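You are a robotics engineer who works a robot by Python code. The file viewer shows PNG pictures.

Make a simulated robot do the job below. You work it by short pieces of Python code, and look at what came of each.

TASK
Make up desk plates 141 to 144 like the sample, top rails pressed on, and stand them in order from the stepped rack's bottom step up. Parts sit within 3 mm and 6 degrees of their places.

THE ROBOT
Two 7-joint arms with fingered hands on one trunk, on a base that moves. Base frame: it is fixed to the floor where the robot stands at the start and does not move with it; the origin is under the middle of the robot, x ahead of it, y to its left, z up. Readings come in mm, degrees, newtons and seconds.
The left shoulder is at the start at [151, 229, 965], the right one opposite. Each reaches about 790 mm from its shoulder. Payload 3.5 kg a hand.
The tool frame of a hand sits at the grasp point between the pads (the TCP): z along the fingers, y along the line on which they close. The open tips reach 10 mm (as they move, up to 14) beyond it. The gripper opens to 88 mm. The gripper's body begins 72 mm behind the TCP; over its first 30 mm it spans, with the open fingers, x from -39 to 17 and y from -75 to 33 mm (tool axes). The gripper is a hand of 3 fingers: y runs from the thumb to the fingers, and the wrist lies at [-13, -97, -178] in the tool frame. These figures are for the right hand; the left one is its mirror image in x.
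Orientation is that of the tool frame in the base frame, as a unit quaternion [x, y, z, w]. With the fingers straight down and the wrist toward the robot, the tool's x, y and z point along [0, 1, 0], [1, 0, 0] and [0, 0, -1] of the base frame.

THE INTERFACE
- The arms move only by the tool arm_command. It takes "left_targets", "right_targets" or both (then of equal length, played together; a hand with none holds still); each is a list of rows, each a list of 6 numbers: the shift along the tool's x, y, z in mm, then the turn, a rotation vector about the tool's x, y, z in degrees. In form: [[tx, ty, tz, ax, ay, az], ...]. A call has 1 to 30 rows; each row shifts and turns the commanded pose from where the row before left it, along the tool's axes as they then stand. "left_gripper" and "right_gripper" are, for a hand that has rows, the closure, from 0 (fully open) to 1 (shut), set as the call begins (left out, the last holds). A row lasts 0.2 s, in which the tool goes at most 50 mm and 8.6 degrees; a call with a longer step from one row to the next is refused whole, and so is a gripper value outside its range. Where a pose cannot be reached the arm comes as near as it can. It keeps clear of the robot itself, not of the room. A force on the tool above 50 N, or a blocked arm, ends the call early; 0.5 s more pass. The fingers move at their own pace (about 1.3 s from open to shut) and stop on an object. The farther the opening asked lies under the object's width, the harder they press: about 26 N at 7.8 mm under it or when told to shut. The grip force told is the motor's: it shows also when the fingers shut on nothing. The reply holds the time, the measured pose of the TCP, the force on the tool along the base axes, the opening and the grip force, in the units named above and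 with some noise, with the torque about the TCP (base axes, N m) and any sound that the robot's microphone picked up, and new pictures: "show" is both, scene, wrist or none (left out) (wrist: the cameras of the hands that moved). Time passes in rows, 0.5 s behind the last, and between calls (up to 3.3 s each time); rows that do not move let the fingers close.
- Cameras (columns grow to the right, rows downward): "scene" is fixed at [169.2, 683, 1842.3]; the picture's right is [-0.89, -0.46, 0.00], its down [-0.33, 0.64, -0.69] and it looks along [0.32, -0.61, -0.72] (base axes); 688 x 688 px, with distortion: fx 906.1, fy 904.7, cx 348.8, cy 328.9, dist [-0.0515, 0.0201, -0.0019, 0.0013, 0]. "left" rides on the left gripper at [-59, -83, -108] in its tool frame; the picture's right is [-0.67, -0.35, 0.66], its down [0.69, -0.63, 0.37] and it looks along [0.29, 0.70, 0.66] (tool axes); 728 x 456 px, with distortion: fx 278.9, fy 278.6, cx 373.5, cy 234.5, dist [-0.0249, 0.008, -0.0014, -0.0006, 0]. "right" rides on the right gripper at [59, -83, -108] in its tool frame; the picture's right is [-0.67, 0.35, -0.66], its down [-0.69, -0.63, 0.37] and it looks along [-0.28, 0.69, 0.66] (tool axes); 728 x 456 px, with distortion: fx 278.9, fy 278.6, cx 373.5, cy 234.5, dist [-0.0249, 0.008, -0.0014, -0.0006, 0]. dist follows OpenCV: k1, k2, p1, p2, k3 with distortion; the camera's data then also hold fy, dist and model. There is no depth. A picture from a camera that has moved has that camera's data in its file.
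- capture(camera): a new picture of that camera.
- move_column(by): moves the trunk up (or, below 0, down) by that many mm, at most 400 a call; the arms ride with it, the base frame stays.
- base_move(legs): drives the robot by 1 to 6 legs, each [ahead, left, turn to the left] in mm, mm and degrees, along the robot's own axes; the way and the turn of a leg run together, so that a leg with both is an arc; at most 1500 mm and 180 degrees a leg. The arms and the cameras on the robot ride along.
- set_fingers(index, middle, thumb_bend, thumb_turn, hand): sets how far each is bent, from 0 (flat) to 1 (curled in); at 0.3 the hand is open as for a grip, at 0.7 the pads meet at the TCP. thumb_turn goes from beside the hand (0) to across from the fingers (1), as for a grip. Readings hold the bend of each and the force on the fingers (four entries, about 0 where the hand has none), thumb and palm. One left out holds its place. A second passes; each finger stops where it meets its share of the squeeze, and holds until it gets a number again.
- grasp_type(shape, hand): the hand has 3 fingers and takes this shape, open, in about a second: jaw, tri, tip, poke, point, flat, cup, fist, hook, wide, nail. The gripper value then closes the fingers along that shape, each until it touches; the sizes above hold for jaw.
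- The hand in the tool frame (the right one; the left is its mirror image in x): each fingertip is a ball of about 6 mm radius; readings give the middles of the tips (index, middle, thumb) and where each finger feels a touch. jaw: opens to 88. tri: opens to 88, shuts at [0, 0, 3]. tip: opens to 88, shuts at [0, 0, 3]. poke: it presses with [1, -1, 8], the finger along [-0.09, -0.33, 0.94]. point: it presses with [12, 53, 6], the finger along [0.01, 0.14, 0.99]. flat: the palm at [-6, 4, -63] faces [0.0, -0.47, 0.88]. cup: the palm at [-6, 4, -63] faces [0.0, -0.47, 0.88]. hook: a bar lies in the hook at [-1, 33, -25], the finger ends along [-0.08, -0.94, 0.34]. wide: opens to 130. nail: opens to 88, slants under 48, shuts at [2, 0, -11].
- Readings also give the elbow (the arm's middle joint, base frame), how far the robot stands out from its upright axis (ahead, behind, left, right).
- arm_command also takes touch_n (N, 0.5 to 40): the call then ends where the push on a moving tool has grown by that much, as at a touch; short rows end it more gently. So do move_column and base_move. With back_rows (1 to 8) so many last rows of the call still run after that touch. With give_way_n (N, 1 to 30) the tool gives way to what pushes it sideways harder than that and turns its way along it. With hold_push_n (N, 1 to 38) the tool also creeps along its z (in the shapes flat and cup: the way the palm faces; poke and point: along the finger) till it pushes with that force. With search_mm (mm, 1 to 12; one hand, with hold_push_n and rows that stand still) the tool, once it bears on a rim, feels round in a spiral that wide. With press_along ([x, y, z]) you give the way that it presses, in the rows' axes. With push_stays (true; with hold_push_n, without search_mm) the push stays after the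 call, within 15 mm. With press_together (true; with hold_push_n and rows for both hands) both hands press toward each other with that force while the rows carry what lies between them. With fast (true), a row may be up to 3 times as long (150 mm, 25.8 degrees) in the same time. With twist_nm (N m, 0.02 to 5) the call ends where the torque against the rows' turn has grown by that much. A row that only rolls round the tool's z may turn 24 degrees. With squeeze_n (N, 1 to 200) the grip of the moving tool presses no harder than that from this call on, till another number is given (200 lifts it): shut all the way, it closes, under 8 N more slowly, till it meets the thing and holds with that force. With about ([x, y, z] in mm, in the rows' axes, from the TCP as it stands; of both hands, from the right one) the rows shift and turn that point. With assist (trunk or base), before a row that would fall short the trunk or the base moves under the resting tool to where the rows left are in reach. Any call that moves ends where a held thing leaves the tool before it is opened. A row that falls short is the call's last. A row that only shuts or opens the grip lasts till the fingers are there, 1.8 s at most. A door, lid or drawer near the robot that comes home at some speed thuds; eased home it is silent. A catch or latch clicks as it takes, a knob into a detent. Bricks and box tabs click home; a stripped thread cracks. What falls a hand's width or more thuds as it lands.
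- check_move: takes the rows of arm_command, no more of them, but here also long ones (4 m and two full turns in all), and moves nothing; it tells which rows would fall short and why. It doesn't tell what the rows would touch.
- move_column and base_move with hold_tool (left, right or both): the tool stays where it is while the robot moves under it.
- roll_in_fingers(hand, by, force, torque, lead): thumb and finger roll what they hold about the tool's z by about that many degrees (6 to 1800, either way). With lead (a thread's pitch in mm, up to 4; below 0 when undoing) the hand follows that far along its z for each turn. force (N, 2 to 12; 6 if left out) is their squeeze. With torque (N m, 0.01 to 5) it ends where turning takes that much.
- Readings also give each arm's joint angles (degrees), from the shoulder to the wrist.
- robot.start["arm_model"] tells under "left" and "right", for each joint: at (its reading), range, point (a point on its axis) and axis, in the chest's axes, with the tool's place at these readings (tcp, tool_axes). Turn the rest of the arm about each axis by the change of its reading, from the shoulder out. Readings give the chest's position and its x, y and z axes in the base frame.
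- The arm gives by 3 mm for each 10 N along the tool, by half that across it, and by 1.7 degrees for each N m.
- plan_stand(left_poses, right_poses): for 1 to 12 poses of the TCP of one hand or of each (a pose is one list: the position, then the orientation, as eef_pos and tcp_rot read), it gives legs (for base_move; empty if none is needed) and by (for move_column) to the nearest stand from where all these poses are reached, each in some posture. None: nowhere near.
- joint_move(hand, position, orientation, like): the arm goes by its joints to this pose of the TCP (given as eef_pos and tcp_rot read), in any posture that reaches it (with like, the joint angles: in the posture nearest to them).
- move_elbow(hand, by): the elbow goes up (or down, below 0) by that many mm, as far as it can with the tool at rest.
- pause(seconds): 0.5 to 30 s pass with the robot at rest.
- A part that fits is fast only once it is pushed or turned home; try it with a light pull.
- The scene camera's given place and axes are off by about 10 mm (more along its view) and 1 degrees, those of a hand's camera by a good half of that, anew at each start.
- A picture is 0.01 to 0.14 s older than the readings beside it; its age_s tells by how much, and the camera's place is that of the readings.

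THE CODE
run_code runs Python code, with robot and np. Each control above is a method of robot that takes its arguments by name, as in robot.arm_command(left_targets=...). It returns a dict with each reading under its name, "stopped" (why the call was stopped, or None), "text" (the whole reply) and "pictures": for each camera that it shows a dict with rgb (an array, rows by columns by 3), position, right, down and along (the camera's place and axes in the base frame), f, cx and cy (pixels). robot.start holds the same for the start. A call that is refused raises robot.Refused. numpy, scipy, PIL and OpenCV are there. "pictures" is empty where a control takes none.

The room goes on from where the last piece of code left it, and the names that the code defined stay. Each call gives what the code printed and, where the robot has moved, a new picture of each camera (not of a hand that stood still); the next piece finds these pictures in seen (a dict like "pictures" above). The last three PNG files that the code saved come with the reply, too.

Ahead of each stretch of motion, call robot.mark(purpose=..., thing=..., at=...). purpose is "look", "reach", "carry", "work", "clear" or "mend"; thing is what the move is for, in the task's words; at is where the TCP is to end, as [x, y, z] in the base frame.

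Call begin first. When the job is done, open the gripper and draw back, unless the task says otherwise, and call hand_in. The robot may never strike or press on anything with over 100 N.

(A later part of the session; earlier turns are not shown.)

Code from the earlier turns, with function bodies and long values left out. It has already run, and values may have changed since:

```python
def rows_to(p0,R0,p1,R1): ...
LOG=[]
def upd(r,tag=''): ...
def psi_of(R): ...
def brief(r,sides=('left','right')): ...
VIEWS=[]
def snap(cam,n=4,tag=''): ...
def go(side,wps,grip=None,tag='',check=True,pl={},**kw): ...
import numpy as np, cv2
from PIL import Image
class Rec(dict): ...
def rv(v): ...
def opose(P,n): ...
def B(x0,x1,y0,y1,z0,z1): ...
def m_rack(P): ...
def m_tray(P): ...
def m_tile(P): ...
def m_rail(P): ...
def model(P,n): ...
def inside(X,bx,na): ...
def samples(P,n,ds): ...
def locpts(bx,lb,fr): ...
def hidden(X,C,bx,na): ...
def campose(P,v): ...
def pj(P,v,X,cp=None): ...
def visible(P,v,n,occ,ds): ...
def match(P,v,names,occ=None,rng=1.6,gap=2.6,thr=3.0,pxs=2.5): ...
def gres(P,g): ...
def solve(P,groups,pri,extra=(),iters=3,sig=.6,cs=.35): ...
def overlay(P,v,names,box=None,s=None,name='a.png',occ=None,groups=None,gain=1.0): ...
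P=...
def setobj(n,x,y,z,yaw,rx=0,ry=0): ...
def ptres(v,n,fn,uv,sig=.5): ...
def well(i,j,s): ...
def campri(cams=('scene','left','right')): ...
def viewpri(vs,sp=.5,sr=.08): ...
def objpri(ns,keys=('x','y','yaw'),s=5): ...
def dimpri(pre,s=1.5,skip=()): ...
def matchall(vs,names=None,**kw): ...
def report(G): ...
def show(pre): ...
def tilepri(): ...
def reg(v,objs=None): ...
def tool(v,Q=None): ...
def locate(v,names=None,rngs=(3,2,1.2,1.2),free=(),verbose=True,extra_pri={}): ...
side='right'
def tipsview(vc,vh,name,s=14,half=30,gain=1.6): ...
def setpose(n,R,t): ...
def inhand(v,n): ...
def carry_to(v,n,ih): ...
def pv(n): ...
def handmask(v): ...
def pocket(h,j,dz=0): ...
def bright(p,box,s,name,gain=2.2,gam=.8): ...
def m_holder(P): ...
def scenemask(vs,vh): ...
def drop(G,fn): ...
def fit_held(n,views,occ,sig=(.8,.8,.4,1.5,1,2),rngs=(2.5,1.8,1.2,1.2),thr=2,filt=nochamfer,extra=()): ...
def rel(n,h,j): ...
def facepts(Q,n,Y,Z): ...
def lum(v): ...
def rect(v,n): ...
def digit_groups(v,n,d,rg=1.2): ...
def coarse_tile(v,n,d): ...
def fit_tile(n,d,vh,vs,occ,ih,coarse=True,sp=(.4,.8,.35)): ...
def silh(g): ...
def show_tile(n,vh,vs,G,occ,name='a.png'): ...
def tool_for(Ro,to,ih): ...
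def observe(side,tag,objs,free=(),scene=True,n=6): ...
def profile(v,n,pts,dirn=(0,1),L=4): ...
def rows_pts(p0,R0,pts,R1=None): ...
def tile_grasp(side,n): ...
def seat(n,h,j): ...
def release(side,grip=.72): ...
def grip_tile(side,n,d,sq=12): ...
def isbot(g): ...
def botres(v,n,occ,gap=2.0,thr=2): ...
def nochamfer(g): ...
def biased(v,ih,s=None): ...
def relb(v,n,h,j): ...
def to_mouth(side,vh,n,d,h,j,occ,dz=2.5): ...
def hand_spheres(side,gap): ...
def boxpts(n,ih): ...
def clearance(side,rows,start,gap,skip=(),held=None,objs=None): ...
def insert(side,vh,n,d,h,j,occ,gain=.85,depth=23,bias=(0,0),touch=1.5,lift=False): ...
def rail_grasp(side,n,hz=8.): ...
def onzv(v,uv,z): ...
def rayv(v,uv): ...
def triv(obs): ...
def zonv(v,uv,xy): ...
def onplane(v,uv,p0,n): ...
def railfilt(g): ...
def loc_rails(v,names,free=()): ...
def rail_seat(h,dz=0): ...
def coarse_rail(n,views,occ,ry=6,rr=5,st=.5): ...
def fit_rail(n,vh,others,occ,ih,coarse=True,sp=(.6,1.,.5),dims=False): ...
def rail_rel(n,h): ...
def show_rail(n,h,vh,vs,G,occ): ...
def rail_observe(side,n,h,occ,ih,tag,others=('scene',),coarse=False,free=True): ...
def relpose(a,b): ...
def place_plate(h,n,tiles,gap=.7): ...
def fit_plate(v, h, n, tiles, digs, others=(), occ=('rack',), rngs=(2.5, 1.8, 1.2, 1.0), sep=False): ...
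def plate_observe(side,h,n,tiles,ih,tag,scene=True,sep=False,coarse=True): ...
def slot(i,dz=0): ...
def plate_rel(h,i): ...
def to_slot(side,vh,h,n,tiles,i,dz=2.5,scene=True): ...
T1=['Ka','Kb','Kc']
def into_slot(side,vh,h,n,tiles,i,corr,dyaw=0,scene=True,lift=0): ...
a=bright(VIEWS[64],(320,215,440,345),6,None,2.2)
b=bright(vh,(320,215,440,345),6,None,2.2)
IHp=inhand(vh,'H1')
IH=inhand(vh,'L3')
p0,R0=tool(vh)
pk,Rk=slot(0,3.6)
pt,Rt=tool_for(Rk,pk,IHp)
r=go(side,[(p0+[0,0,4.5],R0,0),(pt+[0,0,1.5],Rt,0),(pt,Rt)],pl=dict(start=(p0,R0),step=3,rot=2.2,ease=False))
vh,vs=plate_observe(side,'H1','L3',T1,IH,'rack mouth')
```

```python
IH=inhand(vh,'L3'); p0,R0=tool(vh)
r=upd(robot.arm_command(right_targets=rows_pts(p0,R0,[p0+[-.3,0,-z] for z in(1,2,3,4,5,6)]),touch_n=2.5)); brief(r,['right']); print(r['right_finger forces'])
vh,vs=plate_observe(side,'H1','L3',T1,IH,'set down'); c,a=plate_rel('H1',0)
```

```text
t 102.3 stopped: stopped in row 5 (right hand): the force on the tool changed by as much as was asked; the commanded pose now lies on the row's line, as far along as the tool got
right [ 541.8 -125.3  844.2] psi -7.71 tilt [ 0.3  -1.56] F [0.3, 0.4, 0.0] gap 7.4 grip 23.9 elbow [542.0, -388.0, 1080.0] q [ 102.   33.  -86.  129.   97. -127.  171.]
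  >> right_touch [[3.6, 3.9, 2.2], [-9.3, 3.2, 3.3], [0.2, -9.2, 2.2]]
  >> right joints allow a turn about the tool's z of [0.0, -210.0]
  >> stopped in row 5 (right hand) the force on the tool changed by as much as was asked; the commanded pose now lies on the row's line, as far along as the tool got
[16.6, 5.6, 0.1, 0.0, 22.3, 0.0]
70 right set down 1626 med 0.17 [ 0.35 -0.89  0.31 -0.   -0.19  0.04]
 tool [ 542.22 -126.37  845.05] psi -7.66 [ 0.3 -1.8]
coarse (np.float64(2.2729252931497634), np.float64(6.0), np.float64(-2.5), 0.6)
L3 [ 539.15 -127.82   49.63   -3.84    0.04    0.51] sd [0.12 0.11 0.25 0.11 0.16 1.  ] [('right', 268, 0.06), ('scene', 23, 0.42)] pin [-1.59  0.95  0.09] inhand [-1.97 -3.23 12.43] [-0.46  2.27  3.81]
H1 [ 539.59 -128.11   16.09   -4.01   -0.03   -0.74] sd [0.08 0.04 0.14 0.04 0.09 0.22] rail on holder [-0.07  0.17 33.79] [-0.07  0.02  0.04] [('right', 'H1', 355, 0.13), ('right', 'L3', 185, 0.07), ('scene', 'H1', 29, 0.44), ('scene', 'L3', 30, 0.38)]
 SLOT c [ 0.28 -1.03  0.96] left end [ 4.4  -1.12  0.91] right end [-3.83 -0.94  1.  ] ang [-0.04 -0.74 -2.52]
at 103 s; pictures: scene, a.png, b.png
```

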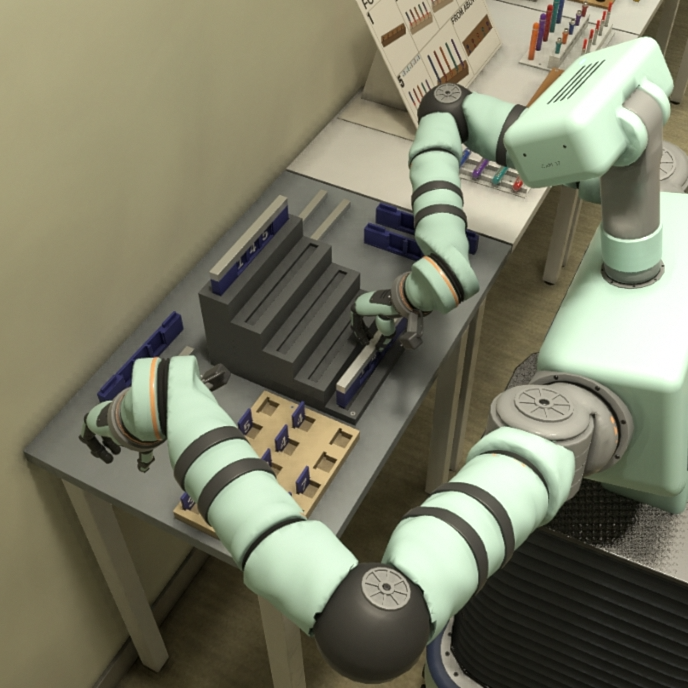

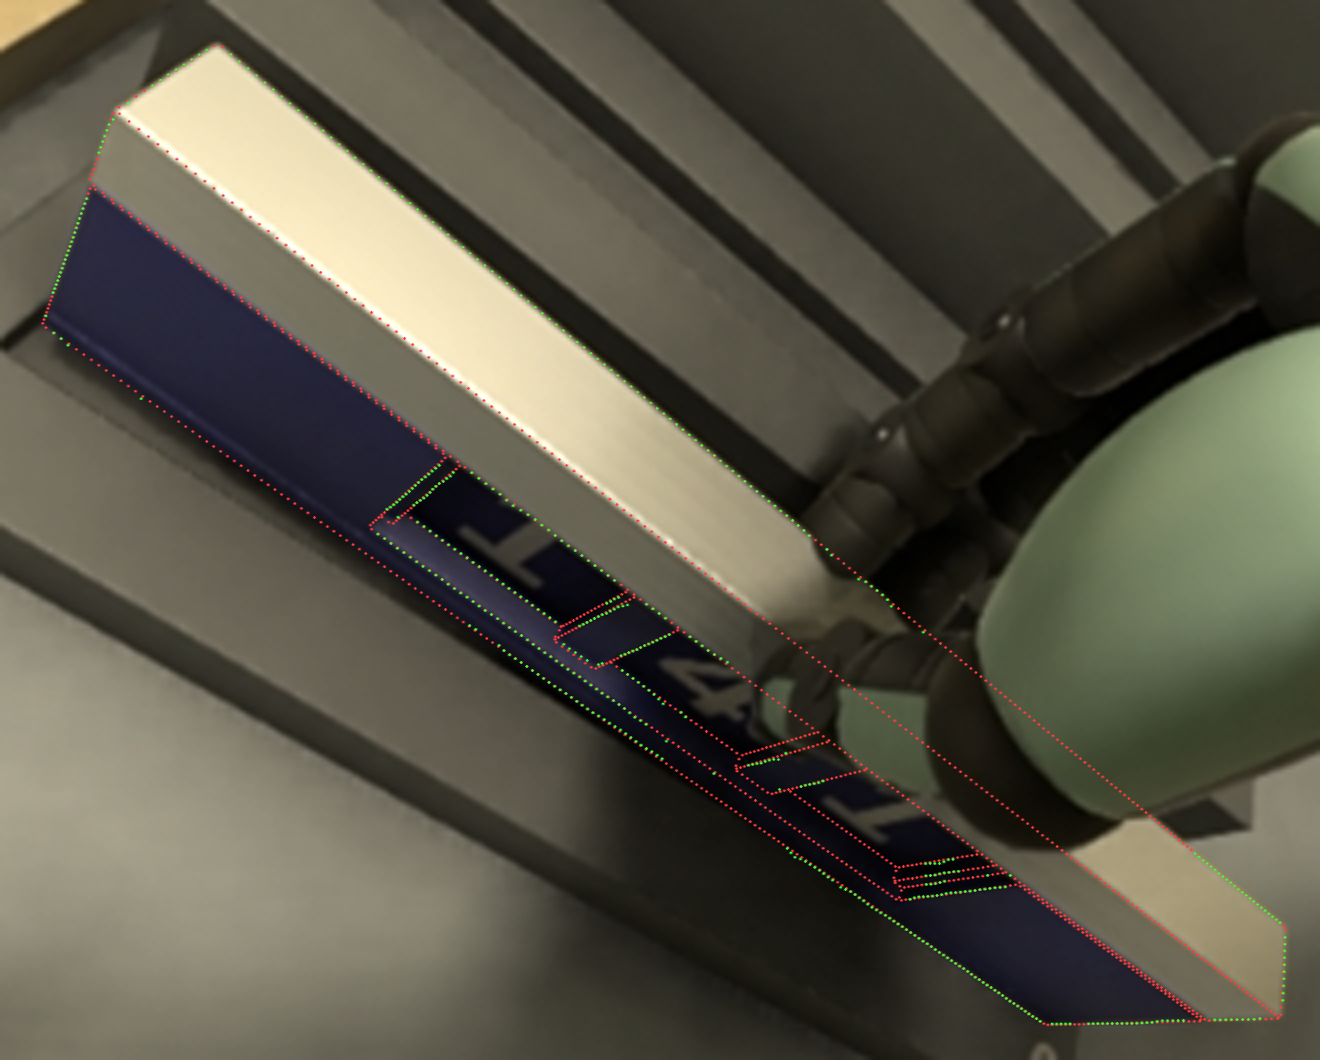

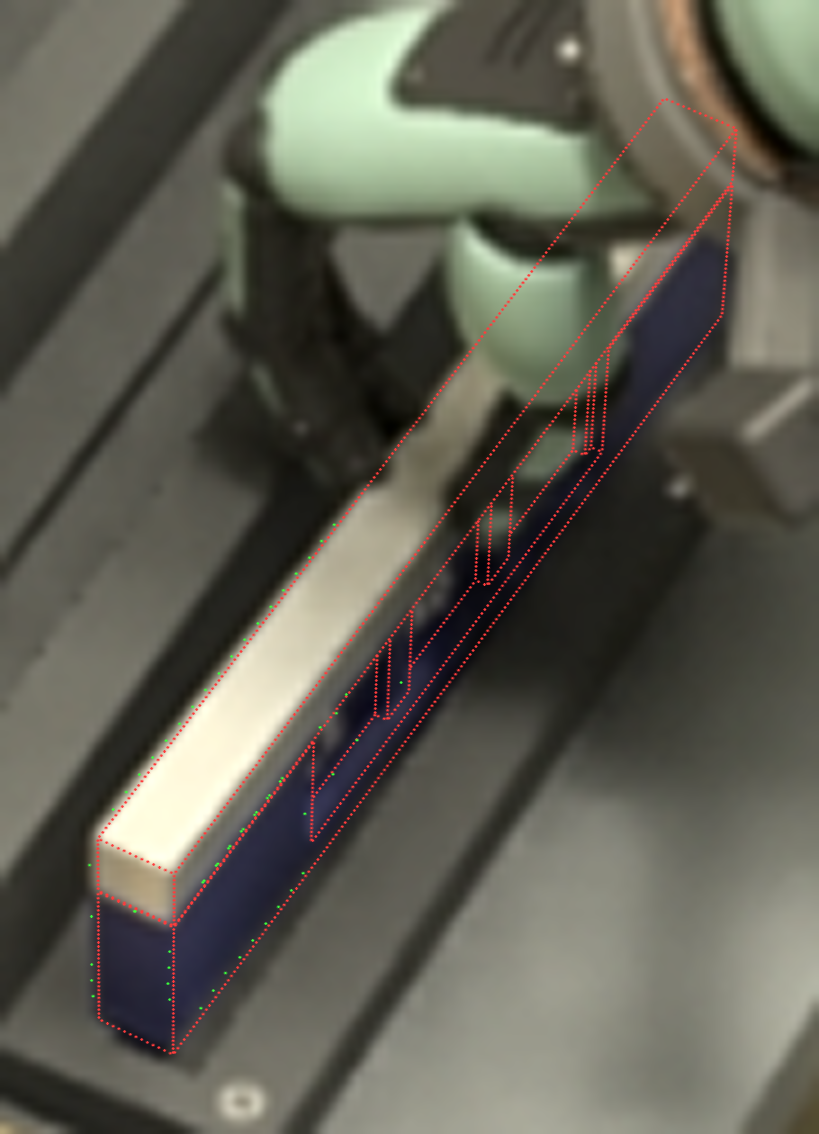

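```python
import inspect
ih=inhand(vh,'L3')
vh,vs=plate_observe('right','H1','L3',T1,ih,'rim again'); plate_rel('H1',0)
print(vh['tips'], tool(vh)[0], psi_of(tool(vh)[1]))
bright(vh) if False else None
```

```text
72 right rim again 1632 med 0.16 [ 0.37 -0.89  0.33 -0.   -0.19  0.05]
 tool [ 542.23 -126.37  845.06] psi -7.66 [ 0.3  -1.79]
coarse (np.float64(2.719039910176103), np.float64(0.0), np.float64(0.0), 0)
L3 [ 538.99 -127.92   50.     -3.89   -0.06   -0.22] sd [0.08 0.1  0.14 0.09 0.13 0.75] [('right', 286, 0.05), ('scene', 23, 0.45)] pin [-0.04 -0.04 -0.12] inhand [-2.08 -3.37 12.07] [-0.53  1.53  3.76]
H1 [ 539.6  -128.12   16.11   -4.01   -0.03   -0.74] sd [0.08 0.04 0.14 0.04 0.09 0.22] rail on holder [-0.07  0.17 33.78] [-0.06  0.01  0.04] [('right', 'H1', 356, 0.12), ('right', 'L3', 184, 0.07), ('scene', 'H1', 28, 0.42), ('scene', 'L3', 30, 0.37)]
 SLOT c [ 0.29 -1.03  0.97] left end [ 4.39 -1.12  0.92] right end [-3.82 -0.94  1.03] ang [-0.05 -0.73 -2.51]
[[  4.3   6.8   2.3]
 [ -9.1   6.8   2.4]
 [ -0.4 -13.5   2.3]] [ 542.23 -126.37  845.06] -7.659013618986873
at 103 s; pictures: a.png, b.png
```

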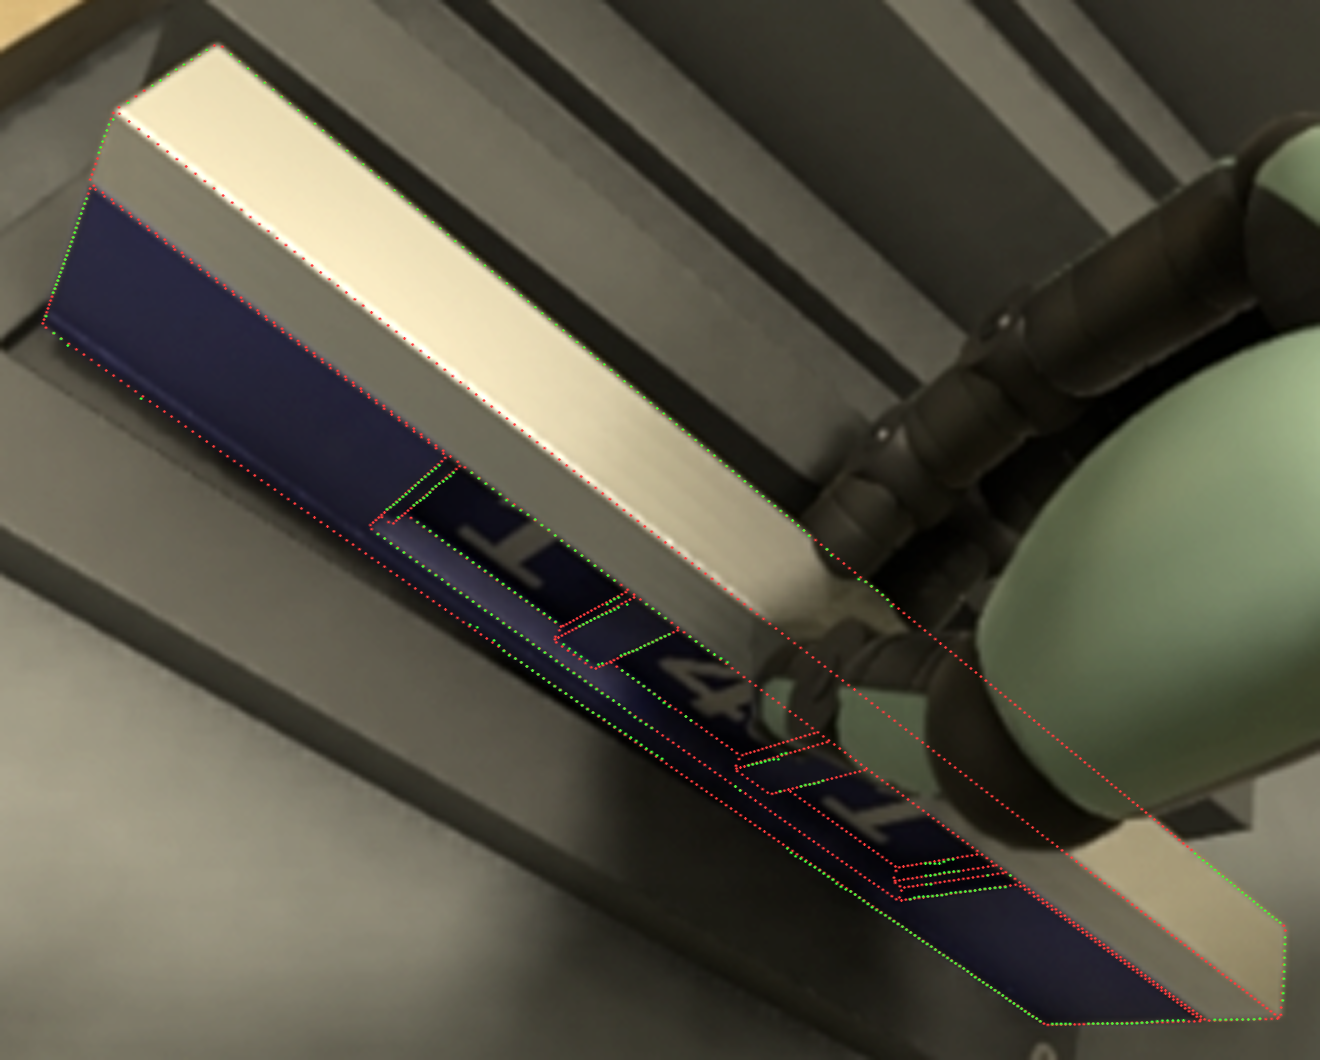

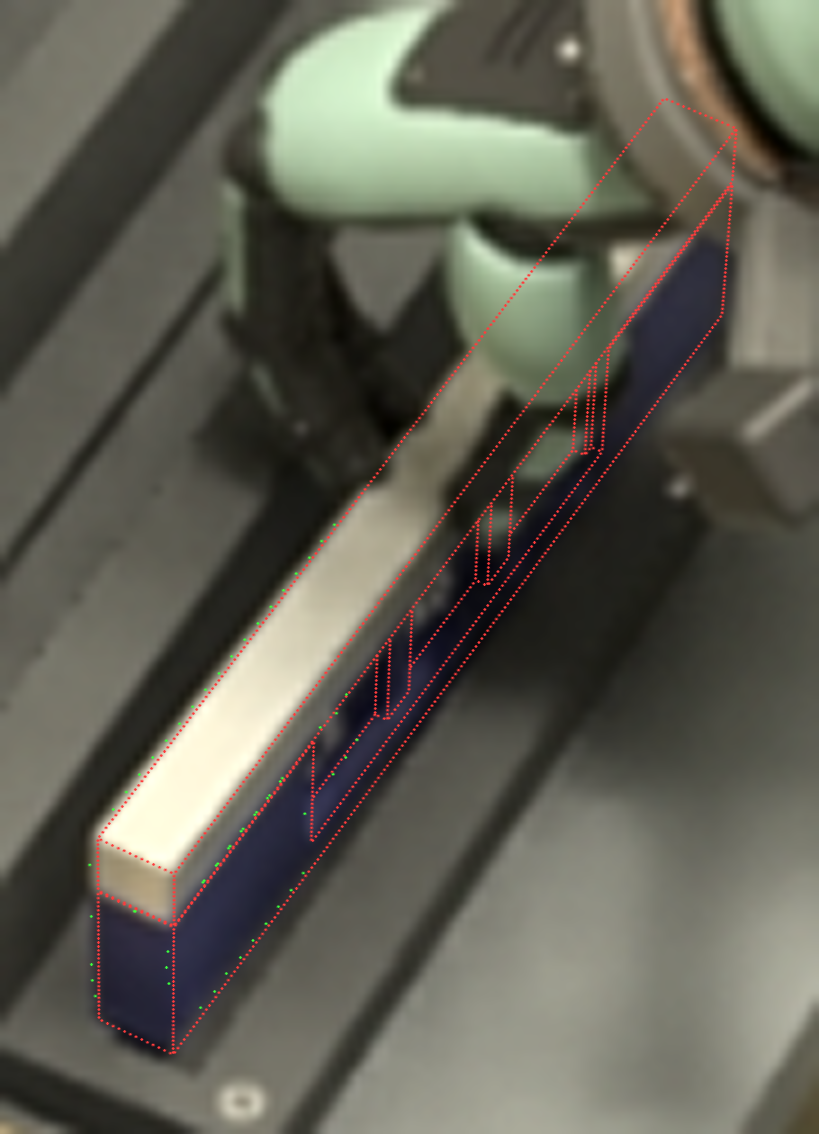

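```python
for tag,r in LOG[-24:]:
    if 'right_fingertips' in r:
        print(r['clock'],tag,np.round(r['right_eef_pos'],1),'gap',r['right_finger_gap'],'grip',r['right_grip_force'],'tips',np.array(r['right_fingertips']).round(1).tolist(),'ff',r.get('right_finger forces'),'F',r['right_force'],r['stopped'])
print([k for k in LOG[-1][1]])
print(LOG[-1][1]['text'])
```

```text
53.5  [ 651.  -289.6  860.5] gap 0.2 grip 12.3 tips [[5.0, 5.6, 2.8], [-9.4, 3.4, 3.7], [0.2, -5.9, 2.6]] ff [6.7, 5.2, 0.0, 0.1, 12.0, 0.0] F [-0.3, -0.2, -0.9] None
54.4  [ 650.9 -290.5  853.1] gap 0.2 grip 12.2 tips [[5.0, 5.6, 2.8], [-9.4, 3.4, 3.7], [0.2, -5.9, 2.6]] ff [6.6, 5.2, 0.1, 0.0, 11.8, 0.1] F [-0.4, 0.0, -0.2] None
56.0  [ 653.  -290.5  850.6] gap 0.2 grip 11.8 tips [[5.0, 5.6, 2.8], [-9.4, 3.4, 3.7], [0.2, -5.9, 2.6]] ff [6.8, 5.2, 0.0, 0.0, 12.0, 0.0] F [0.1, -1.2, -0.3] stopped in row 6 (right hand): the force on the tool changed by as much as was asked; the commanded pose now lies on the row's line, as far along as the tool got
59.0  [ 651.8 -289.3  827.3] gap 0.2 grip 12.0 tips [[5.0, 5.6, 2.8], [-9.4, 3.4, 3.7], [0.2, -5.9, 2.6]] ff [6.7, 5.1, 0.1, 0.0, 12.2, 0.0] F [-0.9, 0.2, 0.1] None
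61.0  [ 651.8 -289.3  827.5] gap 26.0 grip 0.0 tips [[4.7, 19.5, 3.7], [-8.5, 19.2, 2.8], [-0.3, -20.5, 3.3]] ff [0.0, 0.0, 0.0, 0.0, 0.1, 0.0] F [0.6, -0.4, 0.7] None
65.0  [ 838.7 -382.9  814.7] gap 26.1 grip 0.0 tips [[4.7, 19.5, 3.7], [-8.5, 19.2, 2.8], [-0.3, -20.5, 3.3]] ff [0.1, 0.0, 0.1, 0.0, 0.1, 0.1] F [-0.3, 0.1, 0.5] None
66.7  [ 838.4 -383.1  815.1] gap 80.8 grip 0.0 tips [[11.1, 53.9, -0.9], [-8.5, -7.1, -44.7], [16.0, 29.0, -21.9]] ff [0.1, 0.0, 0.1, 0.0, 0.0, 0.1] F [0.4, 0.2, -0.3] None
68.8  [ 843.4 -368.1  789.1] gap 0.1 grip 0.1 tips [[11.9, 52.8, 0.8], [-8.5, -5.6, -47.4], [14.2, 25.6, -23.8]] ff [0.2, 0.0, 0.0, 0.1, 0.0, 0.1] F [0.1, 0.0, 0.4] None
72.7  [ 822.3 -363.1  825.8] gap 0.1 grip 0.1 tips [[11.0, 52.2, -0.4], [-8.5, -5.6, -47.4], [14.2, 25.6, -23.8]] ff [0.0, 0.0, 0.0, 0.0, 0.0, 0.0] F [-0.6, 1.0, 0.4] None
73.6  [ 822.3 -363.1  825.8] gap 76.7 grip 0.1 tips [[4.8, 48.9, 1.5], [-9.8, 42.0, 4.1], [1.6, -46.9, 2.0]] ff [0.0, 0.0, 0.0, 0.1, 0.1, 0.0] F [0.9, 0.1, -0.5] None
75.5  [ 840.7 -350.8  809.1] gap 26.4 grip 0.1 tips [[5.4, 15.3, 2.9], [-8.8, 18.0, 3.2], [0.3, -17.1, 2.2]] ff [0.0, 0.0, 0.1, 0.0, 0.0, 0.0] F [0.2, -0.1, 0.4] None
76.7  [ 843.6 -350.4  793.3] gap 26.4 grip 0.1 tips [[5.4, 18.5, 4.1], [-8.6, 20.4, 2.8], [-0.2, -19.4, 2.1]] ff [0.1, 0.0, 0.0, 0.0, 0.1, 0.1] F [0.1, -0.4, 0.4] None
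78.0  [ 843.6 -350.4  793.5] gap 12.0 grip 23.6 tips [[4.8, 8.8, 3.2], [-9.4, 9.2, 3.3], [1.3, -12.7, 2.6]] ff [7.2, 3.2, 0.0, 0.1, 10.4, 0.0] F [0.3, -0.1, 0.7] None
82.7  [ 617.  -284.5  848.3] gap 6.8 grip 23.6 tips [[6.4, 7.5, 3.6], [-8.5, 9.1, 2.9], [0.5, -11.8, 3.0]] ff [14.1, 7.6, 0.0, 0.1, 21.8, 0.1] F [0.5, 0.2, -1.0] None
83.8  [ 620.9 -286.1  840.5] gap 6.8 grip 24.5 tips [[6.4, 7.5, 3.6], [-8.5, 9.1, 2.9], [0.5, -11.8, 3.0]] ff [14.1, 7.5, 0.0, 0.0, 21.7, 0.1] F [-0.4, 0.6, -0.8] None
84.4  [ 618.8 -287.6  839.4] gap 6.9 grip 23.8 tips [[4.8, 7.8, 4.0], [-8.2, 7.6, 3.4], [0.5, -11.8, 3.0]] ff [15.0, 7.2, 0.0, 0.0, 22.2, 0.0] F [-0.1, -0.1, 0.2] None
87.7  [ 618.5 -288.3  828.4] gap 7.2 grip 23.8 tips [[4.8, 7.8, 4.0], [-8.2, 7.6, 3.4], [0.5, -11.8, 3.0]] ff [15.4, 7.2, 0.0, 0.0, 22.5, 0.0] F [0.1, -0.3, 0.7] stopped in row 14 (right hand): the force on the tool changed by as much as was asked; the commanded pose now lies on the row's line, as far along as the tool got
89.8  [ 617.6 -288.2  827.3] gap 7.4 grip 24.1 tips [[4.8, 7.8, 4.0], [-8.2, 7.6, 3.4], [0.5, -11.8, 3.0]] ff [16.7, 8.4, 0.0, 0.0, 26.2, 0.1] F [0.6, -0.9, 15.9] None
91.3  [ 618.3 -288.4  834.8] gap 7.2 grip 23.9 tips [[4.8, 7.8, 4.0], [-9.5, 8.2, 3.1], [0.5, -11.8, 3.0]] ff [15.6, 6.9, 0.1, 0.1, 22.5, 0.0] F [0.4, -0.5, -1.9] None
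96.2  [ 541.3 -126.5  852.6] gap 6.6 grip 23.9 tips [[3.0, 8.2, 3.0], [-10.0, 8.0, 3.5], [-0.4, -13.0, 1.3]] ff [15.3, 6.0, 0.1, 0.1, 21.3, 0.0] F [-0.4, 0.0, -2.3] None
97.3  [ 541.7 -124.9  846.1] gap 6.6 grip 24.3 tips [[3.0, 8.2, 3.0], [-10.0, 8.0, 3.5], [-0.4, -13.0, 1.3]] ff [15.3, 5.9, 0.1, 0.1, 21.3, 0.0] F [-0.7, -0.2, -1.7] None
99.3  [ 542.1 -126.5  845.4] gap 7.9 grip 23.9 tips [[4.0, 6.0, 2.6], [-7.9, 8.4, 2.2], [-2.1, -12.7, 1.8]] ff [14.7, 6.5, 0.0, 0.0, 21.4, 0.0] F [-0.6, -0.3, 0.2] stopped in row 7 (right hand): the force on the tool changed by as much as was asked; the commanded pose now lies on the row's line, as far along as the tool got
100.8  [ 541.5 -124.5  844.9] gap 7.2 grip 23.8 tips [[4.3, 6.8, 2.3], [-9.3, 7.2, 1.9], [2.2, -13.8, 3.9]] ff [16.3, 5.1, 0.1, 0.1, 21.5, 0.0] F [0.1, 0.2, -1.2] None
102.3  [ 541.8 -125.3  844.2] gap 7.4 grip 23.9 tips [[4.3, 6.8, 2.3], [-9.1, 6.8, 2.4], [-0.4, -13.5, 2.3]] ff [16.6, 5.6, 0.1, 0.0, 22.3, 0.0] F [0.3, 0.4, 0.0] stopped in row 5 (right hand): the force on the tool changed by as much as was asked; the commanded pose now lies on the row's line, as far along as the tool got
['stopped', 'text', 'clock', 'left_eef_pos', 'left_tcp_rot', 'left_force', 'left_wrist_torque', 'left_finger_gap', 'left_grip_force', 'left_shape', 'left_bend', 'left_finger forces', 'left_fingertips', 'left_joint angles', 'left_elbow', 'right_eef_pos', 'right_tcp_rot', 'right_force', 'right_wrist_torque', 'right_finger_gap', 'right_grip_force', 'right_shape', 'right_bend', 'right_finger forces', 'right_fingertips', 'right_touch', 'right_joint angles', 'right_elbow', "right joints allow a turn about the tool's z of", 'trunk travel left (down, up)', 'robot x, y, heading', 'stands out', 'chest position', 'chest axes', 'stopped in row 5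 (right hand)']
clock: 102.3
left_eef_pos: [657.5, 273.1, 990.9]
left_tcp_rot: [0.707, 0.708, -0.001, -0.001]
left_force: [-0.7, -0.1, -0.9]
left_wrist_torque: [0.01, 0.0, 0.01]
left_finger_gap: 28.8
left_grip_force: 0.1
left_shape: jaw
left_bend: [0.56, 0.57, 0.56, 1.0]
left_finger forces: [0.0, 0.0, 0.0, 0.0, 0.0, 0.0]
left_fingertips: [[-5.2, 19.8, 3.6], [8.9, 20.9, 3.0], [0.4, -21.0, 2.3]]
left_joint angles: [98.8, 106.8, -77.2, 112.8, 106.6, -67.7, 52.9]
left_elbow: [291.9, 396.7, 1164.8]
right_eef_pos: [541.8, -125.3, 844.2]
right_tcp_rot: [0.753, 0.658, 0.012, 0.007]
right_force: [0.3, 0.4, 0.0]
right_wrist_torque: [0.03, 0.02, 0.02]
right_finger_gap: 7.4
right_grip_force: 23.9
right_shape: jaw
right_bend: [0.7, 0.7, 0.63, 1.0]
right_finger forces: [16.6, 5.6, 0.1, 0.0, 22.3, 0.0]
right_fingertips: [[4.3, 6.8, 2.3], [-9.1, 6.8, 2.4], [-0.4, -13.5, 2.3]]
right_touch: [[3.6, 3.9, 2.2], [-9.3, 3.2, 3.3], [0.2, -9.2, 2.2]]
right_joint angles: [101.7, 32.9, -86.1, 129.2, 96.6, -127.0, 170.9]
right_elbow: [542.0, -388.0, 1080.0]
right joints allow a turn about the tool's z of: [0.0, -210.0]
trunk travel left (down, up): [-151.0, 304.0]
robot x, y, heading: [132.6, -123.0, -0.0]
stands out: [575.0, 234.0, 592.0, 335.0]
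chest position: [182.0, -121.4, 1068.1]
chest axes: [[0.9697, -0.0003, -0.2442], [-0.0001, 1.0, -0.0015], [0.2442, 0.0015, 0.9697]]
stopped in row 5 (right hand): the force on the tool changed by as much as was asked; the commanded pose now lies on the row's line, as far along as the tool got
at 103 s; pictures: none, as the robot has not moved
```

```python
side='right'
ih=inhand(vh,'L3'); p0,R0=tool(vh)
c0=opose(P,'H1')[1]; c0=np.array([c0[0],c0[1],p0[2]])
def turn_about(p0,R0,c,deg): 
    Rz=rv([0,0,deg]); return c+Rz@(p0-c),Rz@R0
robot.mark(purpose='mend',thing='plate 141: square it to the bottom slot',at=[float(x) for x in p0+[0,1,2.3]])
rows=[]; p,R=p0,R0
for f,z in((0,0),(.15,.8),(.4,1.6),(.7,2.1),(1,2.3),(1,2.3)):
    p1,R1=turn_about(p0,R0,c0,5.5*f); p1=p1+[-.8*f,.9*f,z]
    rows.append([float(a) for a in rows_to(p,R,p1,R1)]); p,R=p1,R1
r=upd(robot.arm_command(right_targets=rows,squeeze_n=12)); brief(r,[side]); print(r['right_fingertips'],r['right_finger forces'],r['right_bend'],r['right_touch'])
ih0=ih
def try_yaws(side,h,n,tiles,ih,tag,scene=True):
    return plate_observe(side,h,n,tiles,ih,tag,scene=scene)
ihx=(ih[0]@rv([0,0,-4]),ih[1])
vh,vs=plate_observe(side,'H1','L3',T1,ihx,'rim 12N'); plate_rel('H1',0)
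```

```text
t 104.1 stopped: None
right [ 541.  -124.5  847.3] psi -2.28 tilt [ 0.94 -1.64] F [-0.2, -0.3, -1.5] gap 9.1 grip 11.7 elbow [540.2, -399.7, 1071.8] q [  99.   34.  -84.  131.   92. -125.  164.]
  >> right_touch [[5.7, 3.8, 3.8], [-9.0, 5.4, 3.4], [-0.7, -9.9, 1.8]]
  >> right joints allow a turn about the tool's z of [0.0, -200.0]
[[6.7, 7.0, 2.8], [-9.1, 9.2, 3.2], [-1.2, -14.2, 2.5]] [7.1, 3.1, 0.0, 0.0, 10.2, 0.0] [0.7, 0.67, 0.63, 1.0] [[5.7, 3.8, 3.8], [-9.0, 5.4, 3.4], [-0.7, -9.9, 1.8]]
74 right rim 12N 1687 med 0.16 [-0.58  0.23  0.09 -0.09 -0.11 -0.01]
 tool [ 540.68 -124.52  847.42] psi -2.27 [ 0.8  -1.73]
coarse (np.float64(2.580326521955012), np.float64(4.0), np.float64(1.0), 0)
L3 [ 537.75 -125.3    51.89    0.78    0.32    0.33] sd [0.07 0.09 0.13 0.08 0.12 0.77] [('right', 287, 0.04), ('scene', 25, 0.12)] pin [0.95 0.13 0.36] inhand [-1.09 -3.27 12.54] [-0.52  2.06  3.03]
H1 [ 538.24 -125.25   18.03    0.7     0.27   -0.4 ] sd [0.07 0.04 0.13 0.04 0.09 0.19] rail on holder [-0.12  0.16 33.81] [0.   0.04 0.03] [('right', 'H1', 400, 0.1), ('right', 'L3', 191, 0.06), ('scene', 'H1', 22, 0.11), ('scene', 'L3', 12, 0.05)]
 SLOT c [-1.14  1.8   2.89] left end [-4.73  1.73  3.34] right end [2.45 1.87 2.44] ang [ 0.28 -0.4   2.2 ]
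at 104 s; pictures: scene, right, a.png, b.png
```

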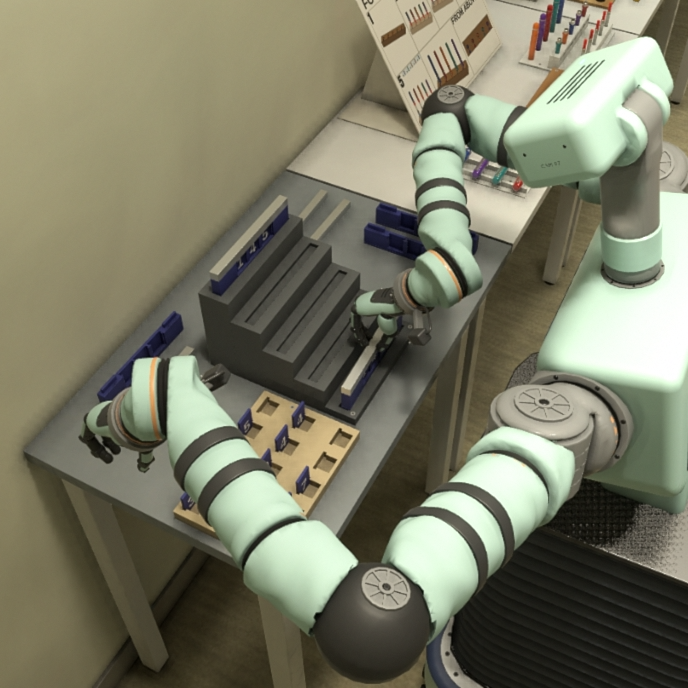

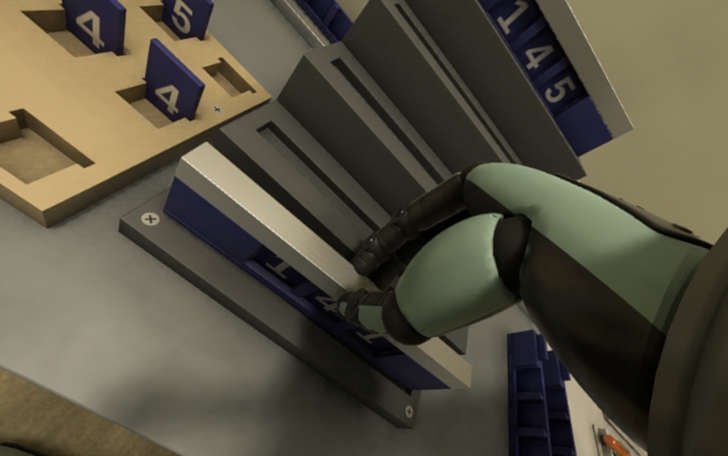

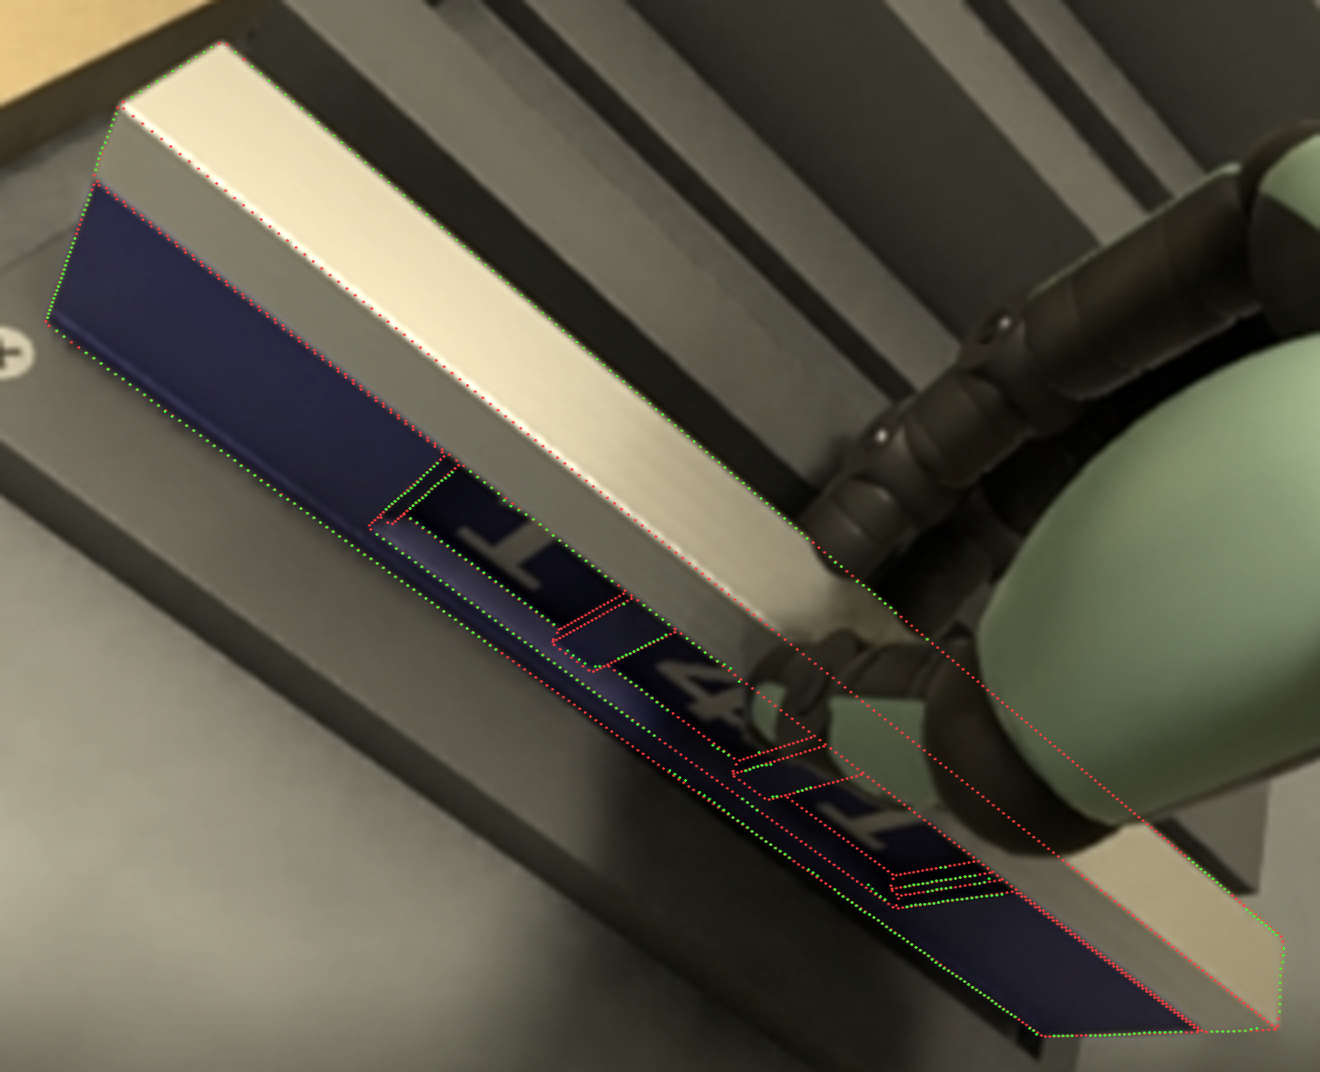

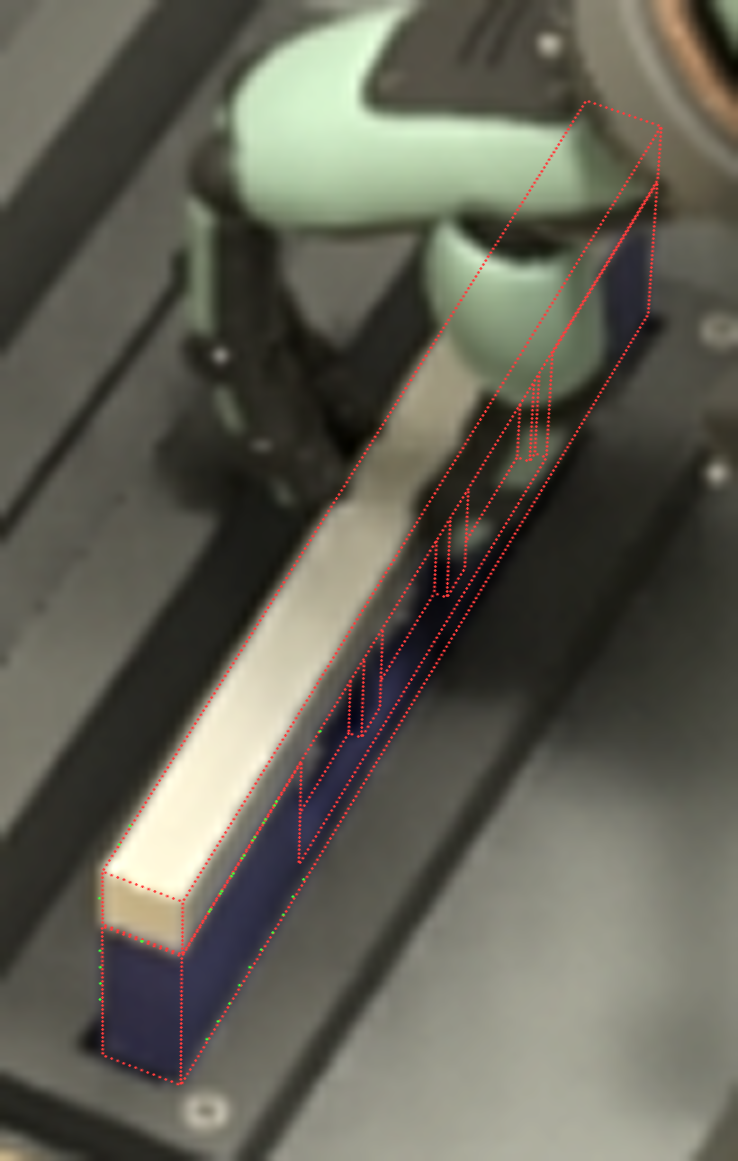

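```python
def trim_plate(side,vh,h,n,tiles,i,corr,dyaw,dz=0,k=3,scene=True,droll=0):
    ih=inhand(vh,n); p0,R0=tool(vh); pk,Rk=slot(i); c0=opose(P,h)[1]
    rows=[]; p,R=p0,R0
    for f in list(np.linspace(0,1,k+1)[1:]):
        Rz=Rk@rv([droll*f,0,dyaw*f])@Rk.T; p1=c0+Rz@(p0-c0)+Rk@np.array([corr[0],corr[1],dz])*f; R1=Rz@R0
        rows.append([float(a) for a in rows_to(p,R,p1,R1)]); p,R=p1,R1
    r=upd(robot.arm_command(**{side+'_targets':rows})); brief(r,[side])
    v,vs=plate_observe(side,h,n,tiles,ih,'rack trim',scene=scene); plate_rel(h,i); return v,vs
vh,vs=trim_plate(side,vh,'H1','L3',T1,0,(.8,-1.3),-2.15,dz=-.3,k=4)
```

```text
t 105.6 stopped: None
right [ 540.1 -124.8  847.1] psi -4.46 tilt [ 0.27 -1.47] F [-0.6, -0.2, -0.6] gap 9.7 grip 11.6 elbow [539.0, -394.7, 1077.2] q [ 101.   34.  -85.  130.   94. -126.  167.]
  >> right_touch [[4.9, 3.7, 3.1], [-10.2, 5.3, 3.2], [0.3, -10.4, 1.4]]
  >> right joints allow a turn about the tool's z of [0.0, -200.0]
76 right rack trim 1684 med 0.16 [ 0.3  -0.39 -0.32  0.02 -0.16 -0.02]
 tool [ 541.04 -125.8   846.47] psi -4.50 [ 0.28 -1.72]
coarse (np.float64(2.701717162401586), np.float64(0.0), np.float64(0.5), 0)
L3 [ 538.12 -126.45   50.84   -1.61    0.31    0.47] sd [0.08 0.09 0.12 0.08 0.12 0.72] [('right', 287, 0.05), ('scene', 37, 0.16)] pin [0.02 0.02 0.04] inhand [-0.97 -3.24 12.65] [-0.07  2.18  2.88]
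H1 [ 538.5  -126.37   17.14   -1.69    0.46   -0.3 ] sd [0.06 0.04 0.11 0.04 0.1  0.13] rail on holder [-0.15  0.13 33.73] [-0.07  0.06  0.13] [('right', 'H1', 319, 0.15), ('right', 'L3', 230, 0.06), ('scene', 'H1', 9, 0.13), ('scene', 'L3', 29, 0.23)]
 SLOT c [-0.86  0.68  2.  ] left end [-0.53  0.68  2.75] right end [-1.18  0.69  1.25] ang [ 0.46 -0.3  -0.2 ]
at 106 s; pictures: scene, a.png, b.png
```

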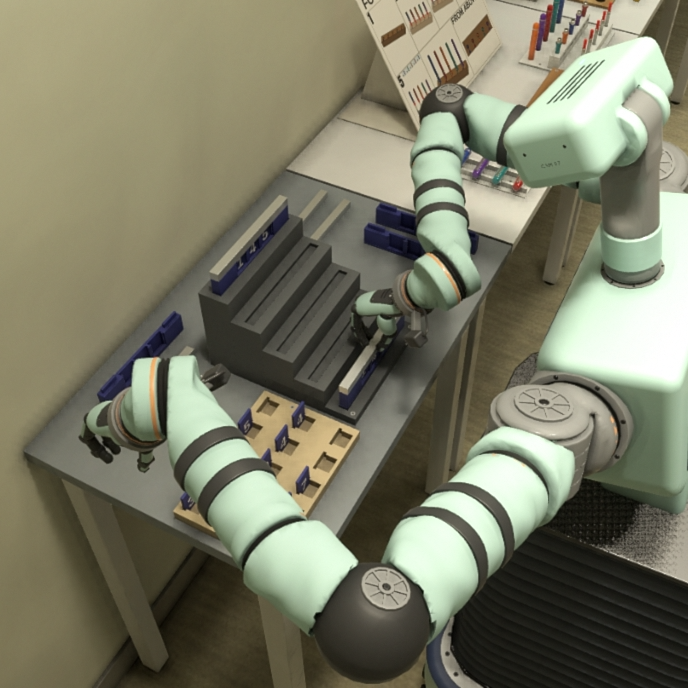

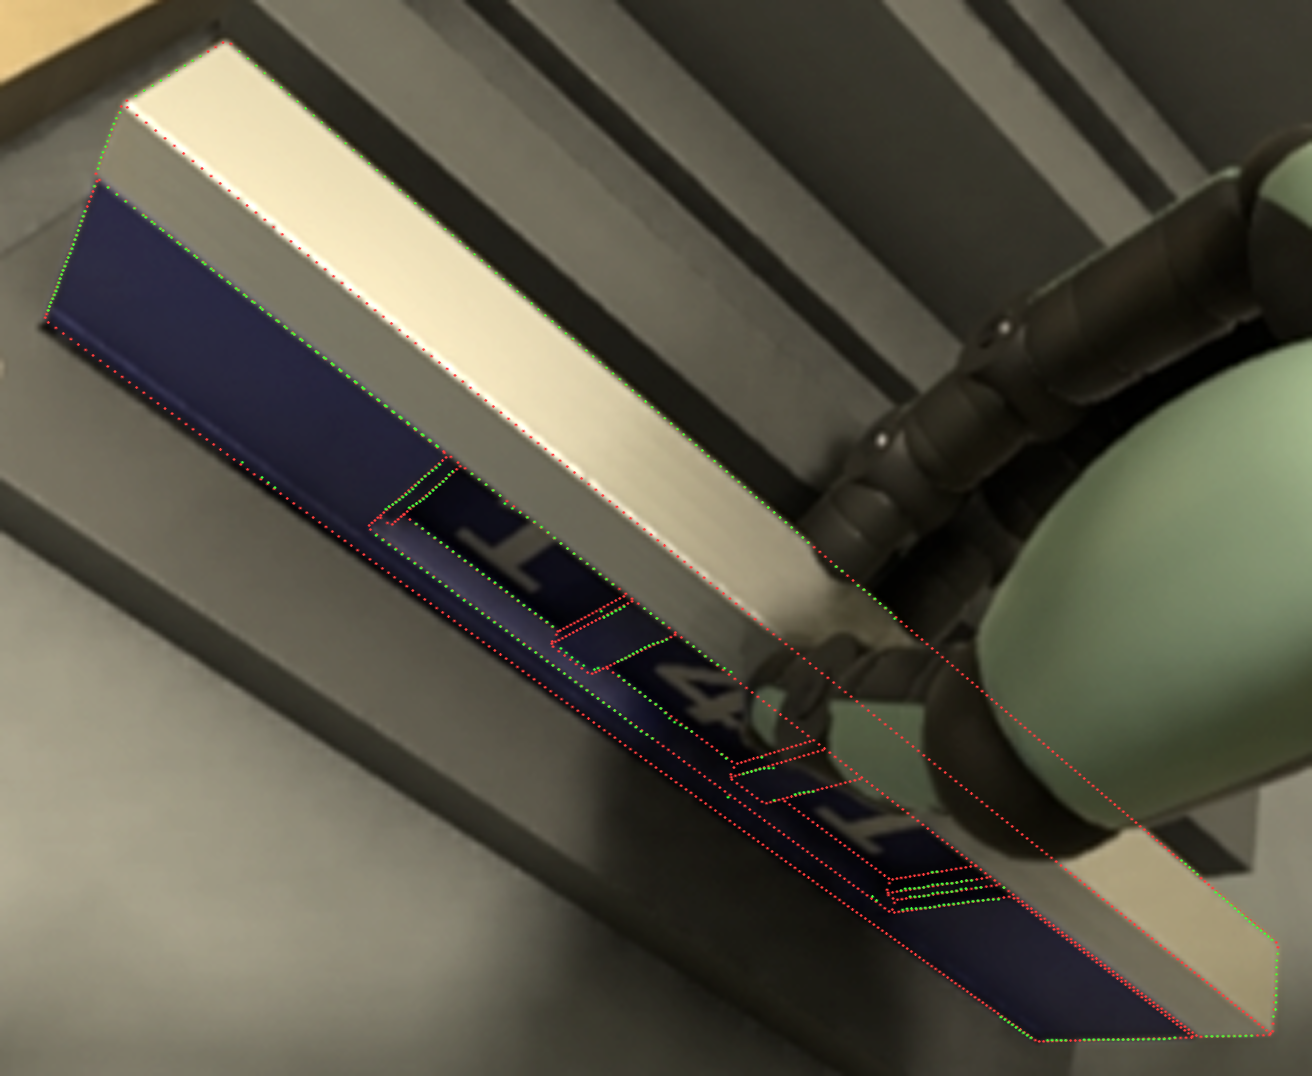

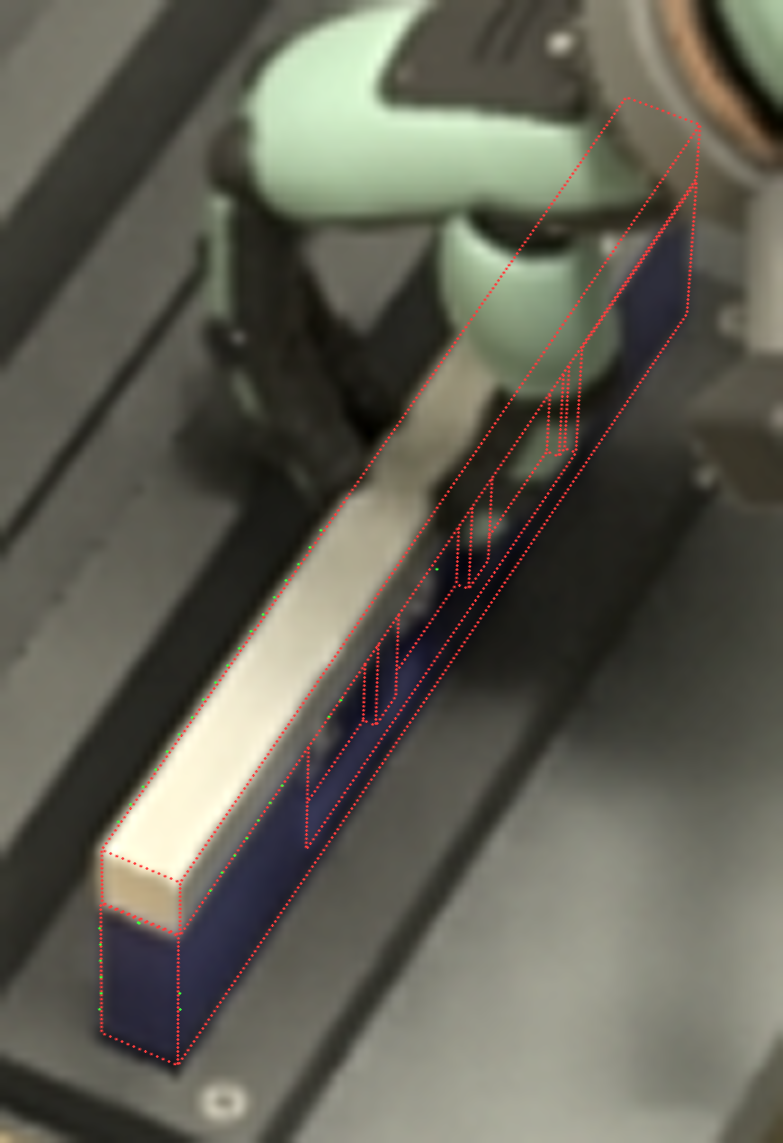

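```python
robot.mark(purpose='carry',thing='plate 141 into the bottom step slot',at=[541.5,-126.2,839.])
vh,vs=into_slot(side,vh,'H1','L3',T1,0,(.55,-.4),dyaw=.15,lift=0)
```

```text
SLOT c [-0.86  0.68  2.  ] left end [-0.53  0.68  2.75] right end [-1.18  0.69  1.25] ang [ 0.46 -0.3  -0.2 ]
t 107.2 stopped: stopped in row 5 (right hand): the force on the tool changed by as much as was asked; the commanded pose now lies on the row's line, as far along as the tool got
right [ 541.1 -125.1  844.7] psi -4.63 tilt [ 0.43 -1.48] F [-0.4, -0.7, 0.5] gap 9.7 grip 11.8 elbow [541.9, -394.3, 1074.6] q [ 100.   34.  -85.  130.   94. -126.  166.]
  >> right_touch [[4.6, 4.4, 2.5], [-9.5, 3.8, 3.0], [1.2, -10.2, 2.4]]
  >> right joints allow a turn about the tool's z of [0.0, -210.0]
  >> stopped in row 5 (right hand) the force on the tool changed by as much as was asked; the commanded pose now lies on the row's line, as far along as the tool got
78 right rack in 1644 med 0.16 [ 0.44  0.01  0.56 -0.06 -0.18  0.01]
 tool [ 542.37 -125.43  845.2 ] psi -4.54 [ 0.33 -1.69]
coarse (np.float64(2.6329770769405476), np.float64(-3.0), np.float64(0.0), 0)
L3 [ 539.36 -125.61   50.     -4.83    0.07    0.9 ] sd [0.08 0.09 0.11 0.08 0.12 0.74] [('right', 298, 0.06), ('scene', 28, 0.25)] pin [ 0.56  0.01 -0.39] inhand [-0.52 -3.33 12.23] [-0.39  2.55 -0.3 ]
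H1 [ 539.56 -125.69   16.08   -5.      0.06   -0.04] sd [0.08 0.04 0.12 0.04 0.08 0.21] rail on holder [-0.02  0.16 33.83] [-0.04  0.06  0.09] [('right', 'H1', 334, 0.11), ('right', 'L3', 203, 0.08), ('scene', 'H1', 26, 0.13), ('scene', 'L3', 31, 0.25)]
 SLOT c [0.19 1.39 0.94] left end [5.91 1.22 1.04] right end [-5.53  1.57  0.83] ang [ 0.06 -0.04 -3.5 ]
at 107 s; pictures: scene, a.png, b.png
```

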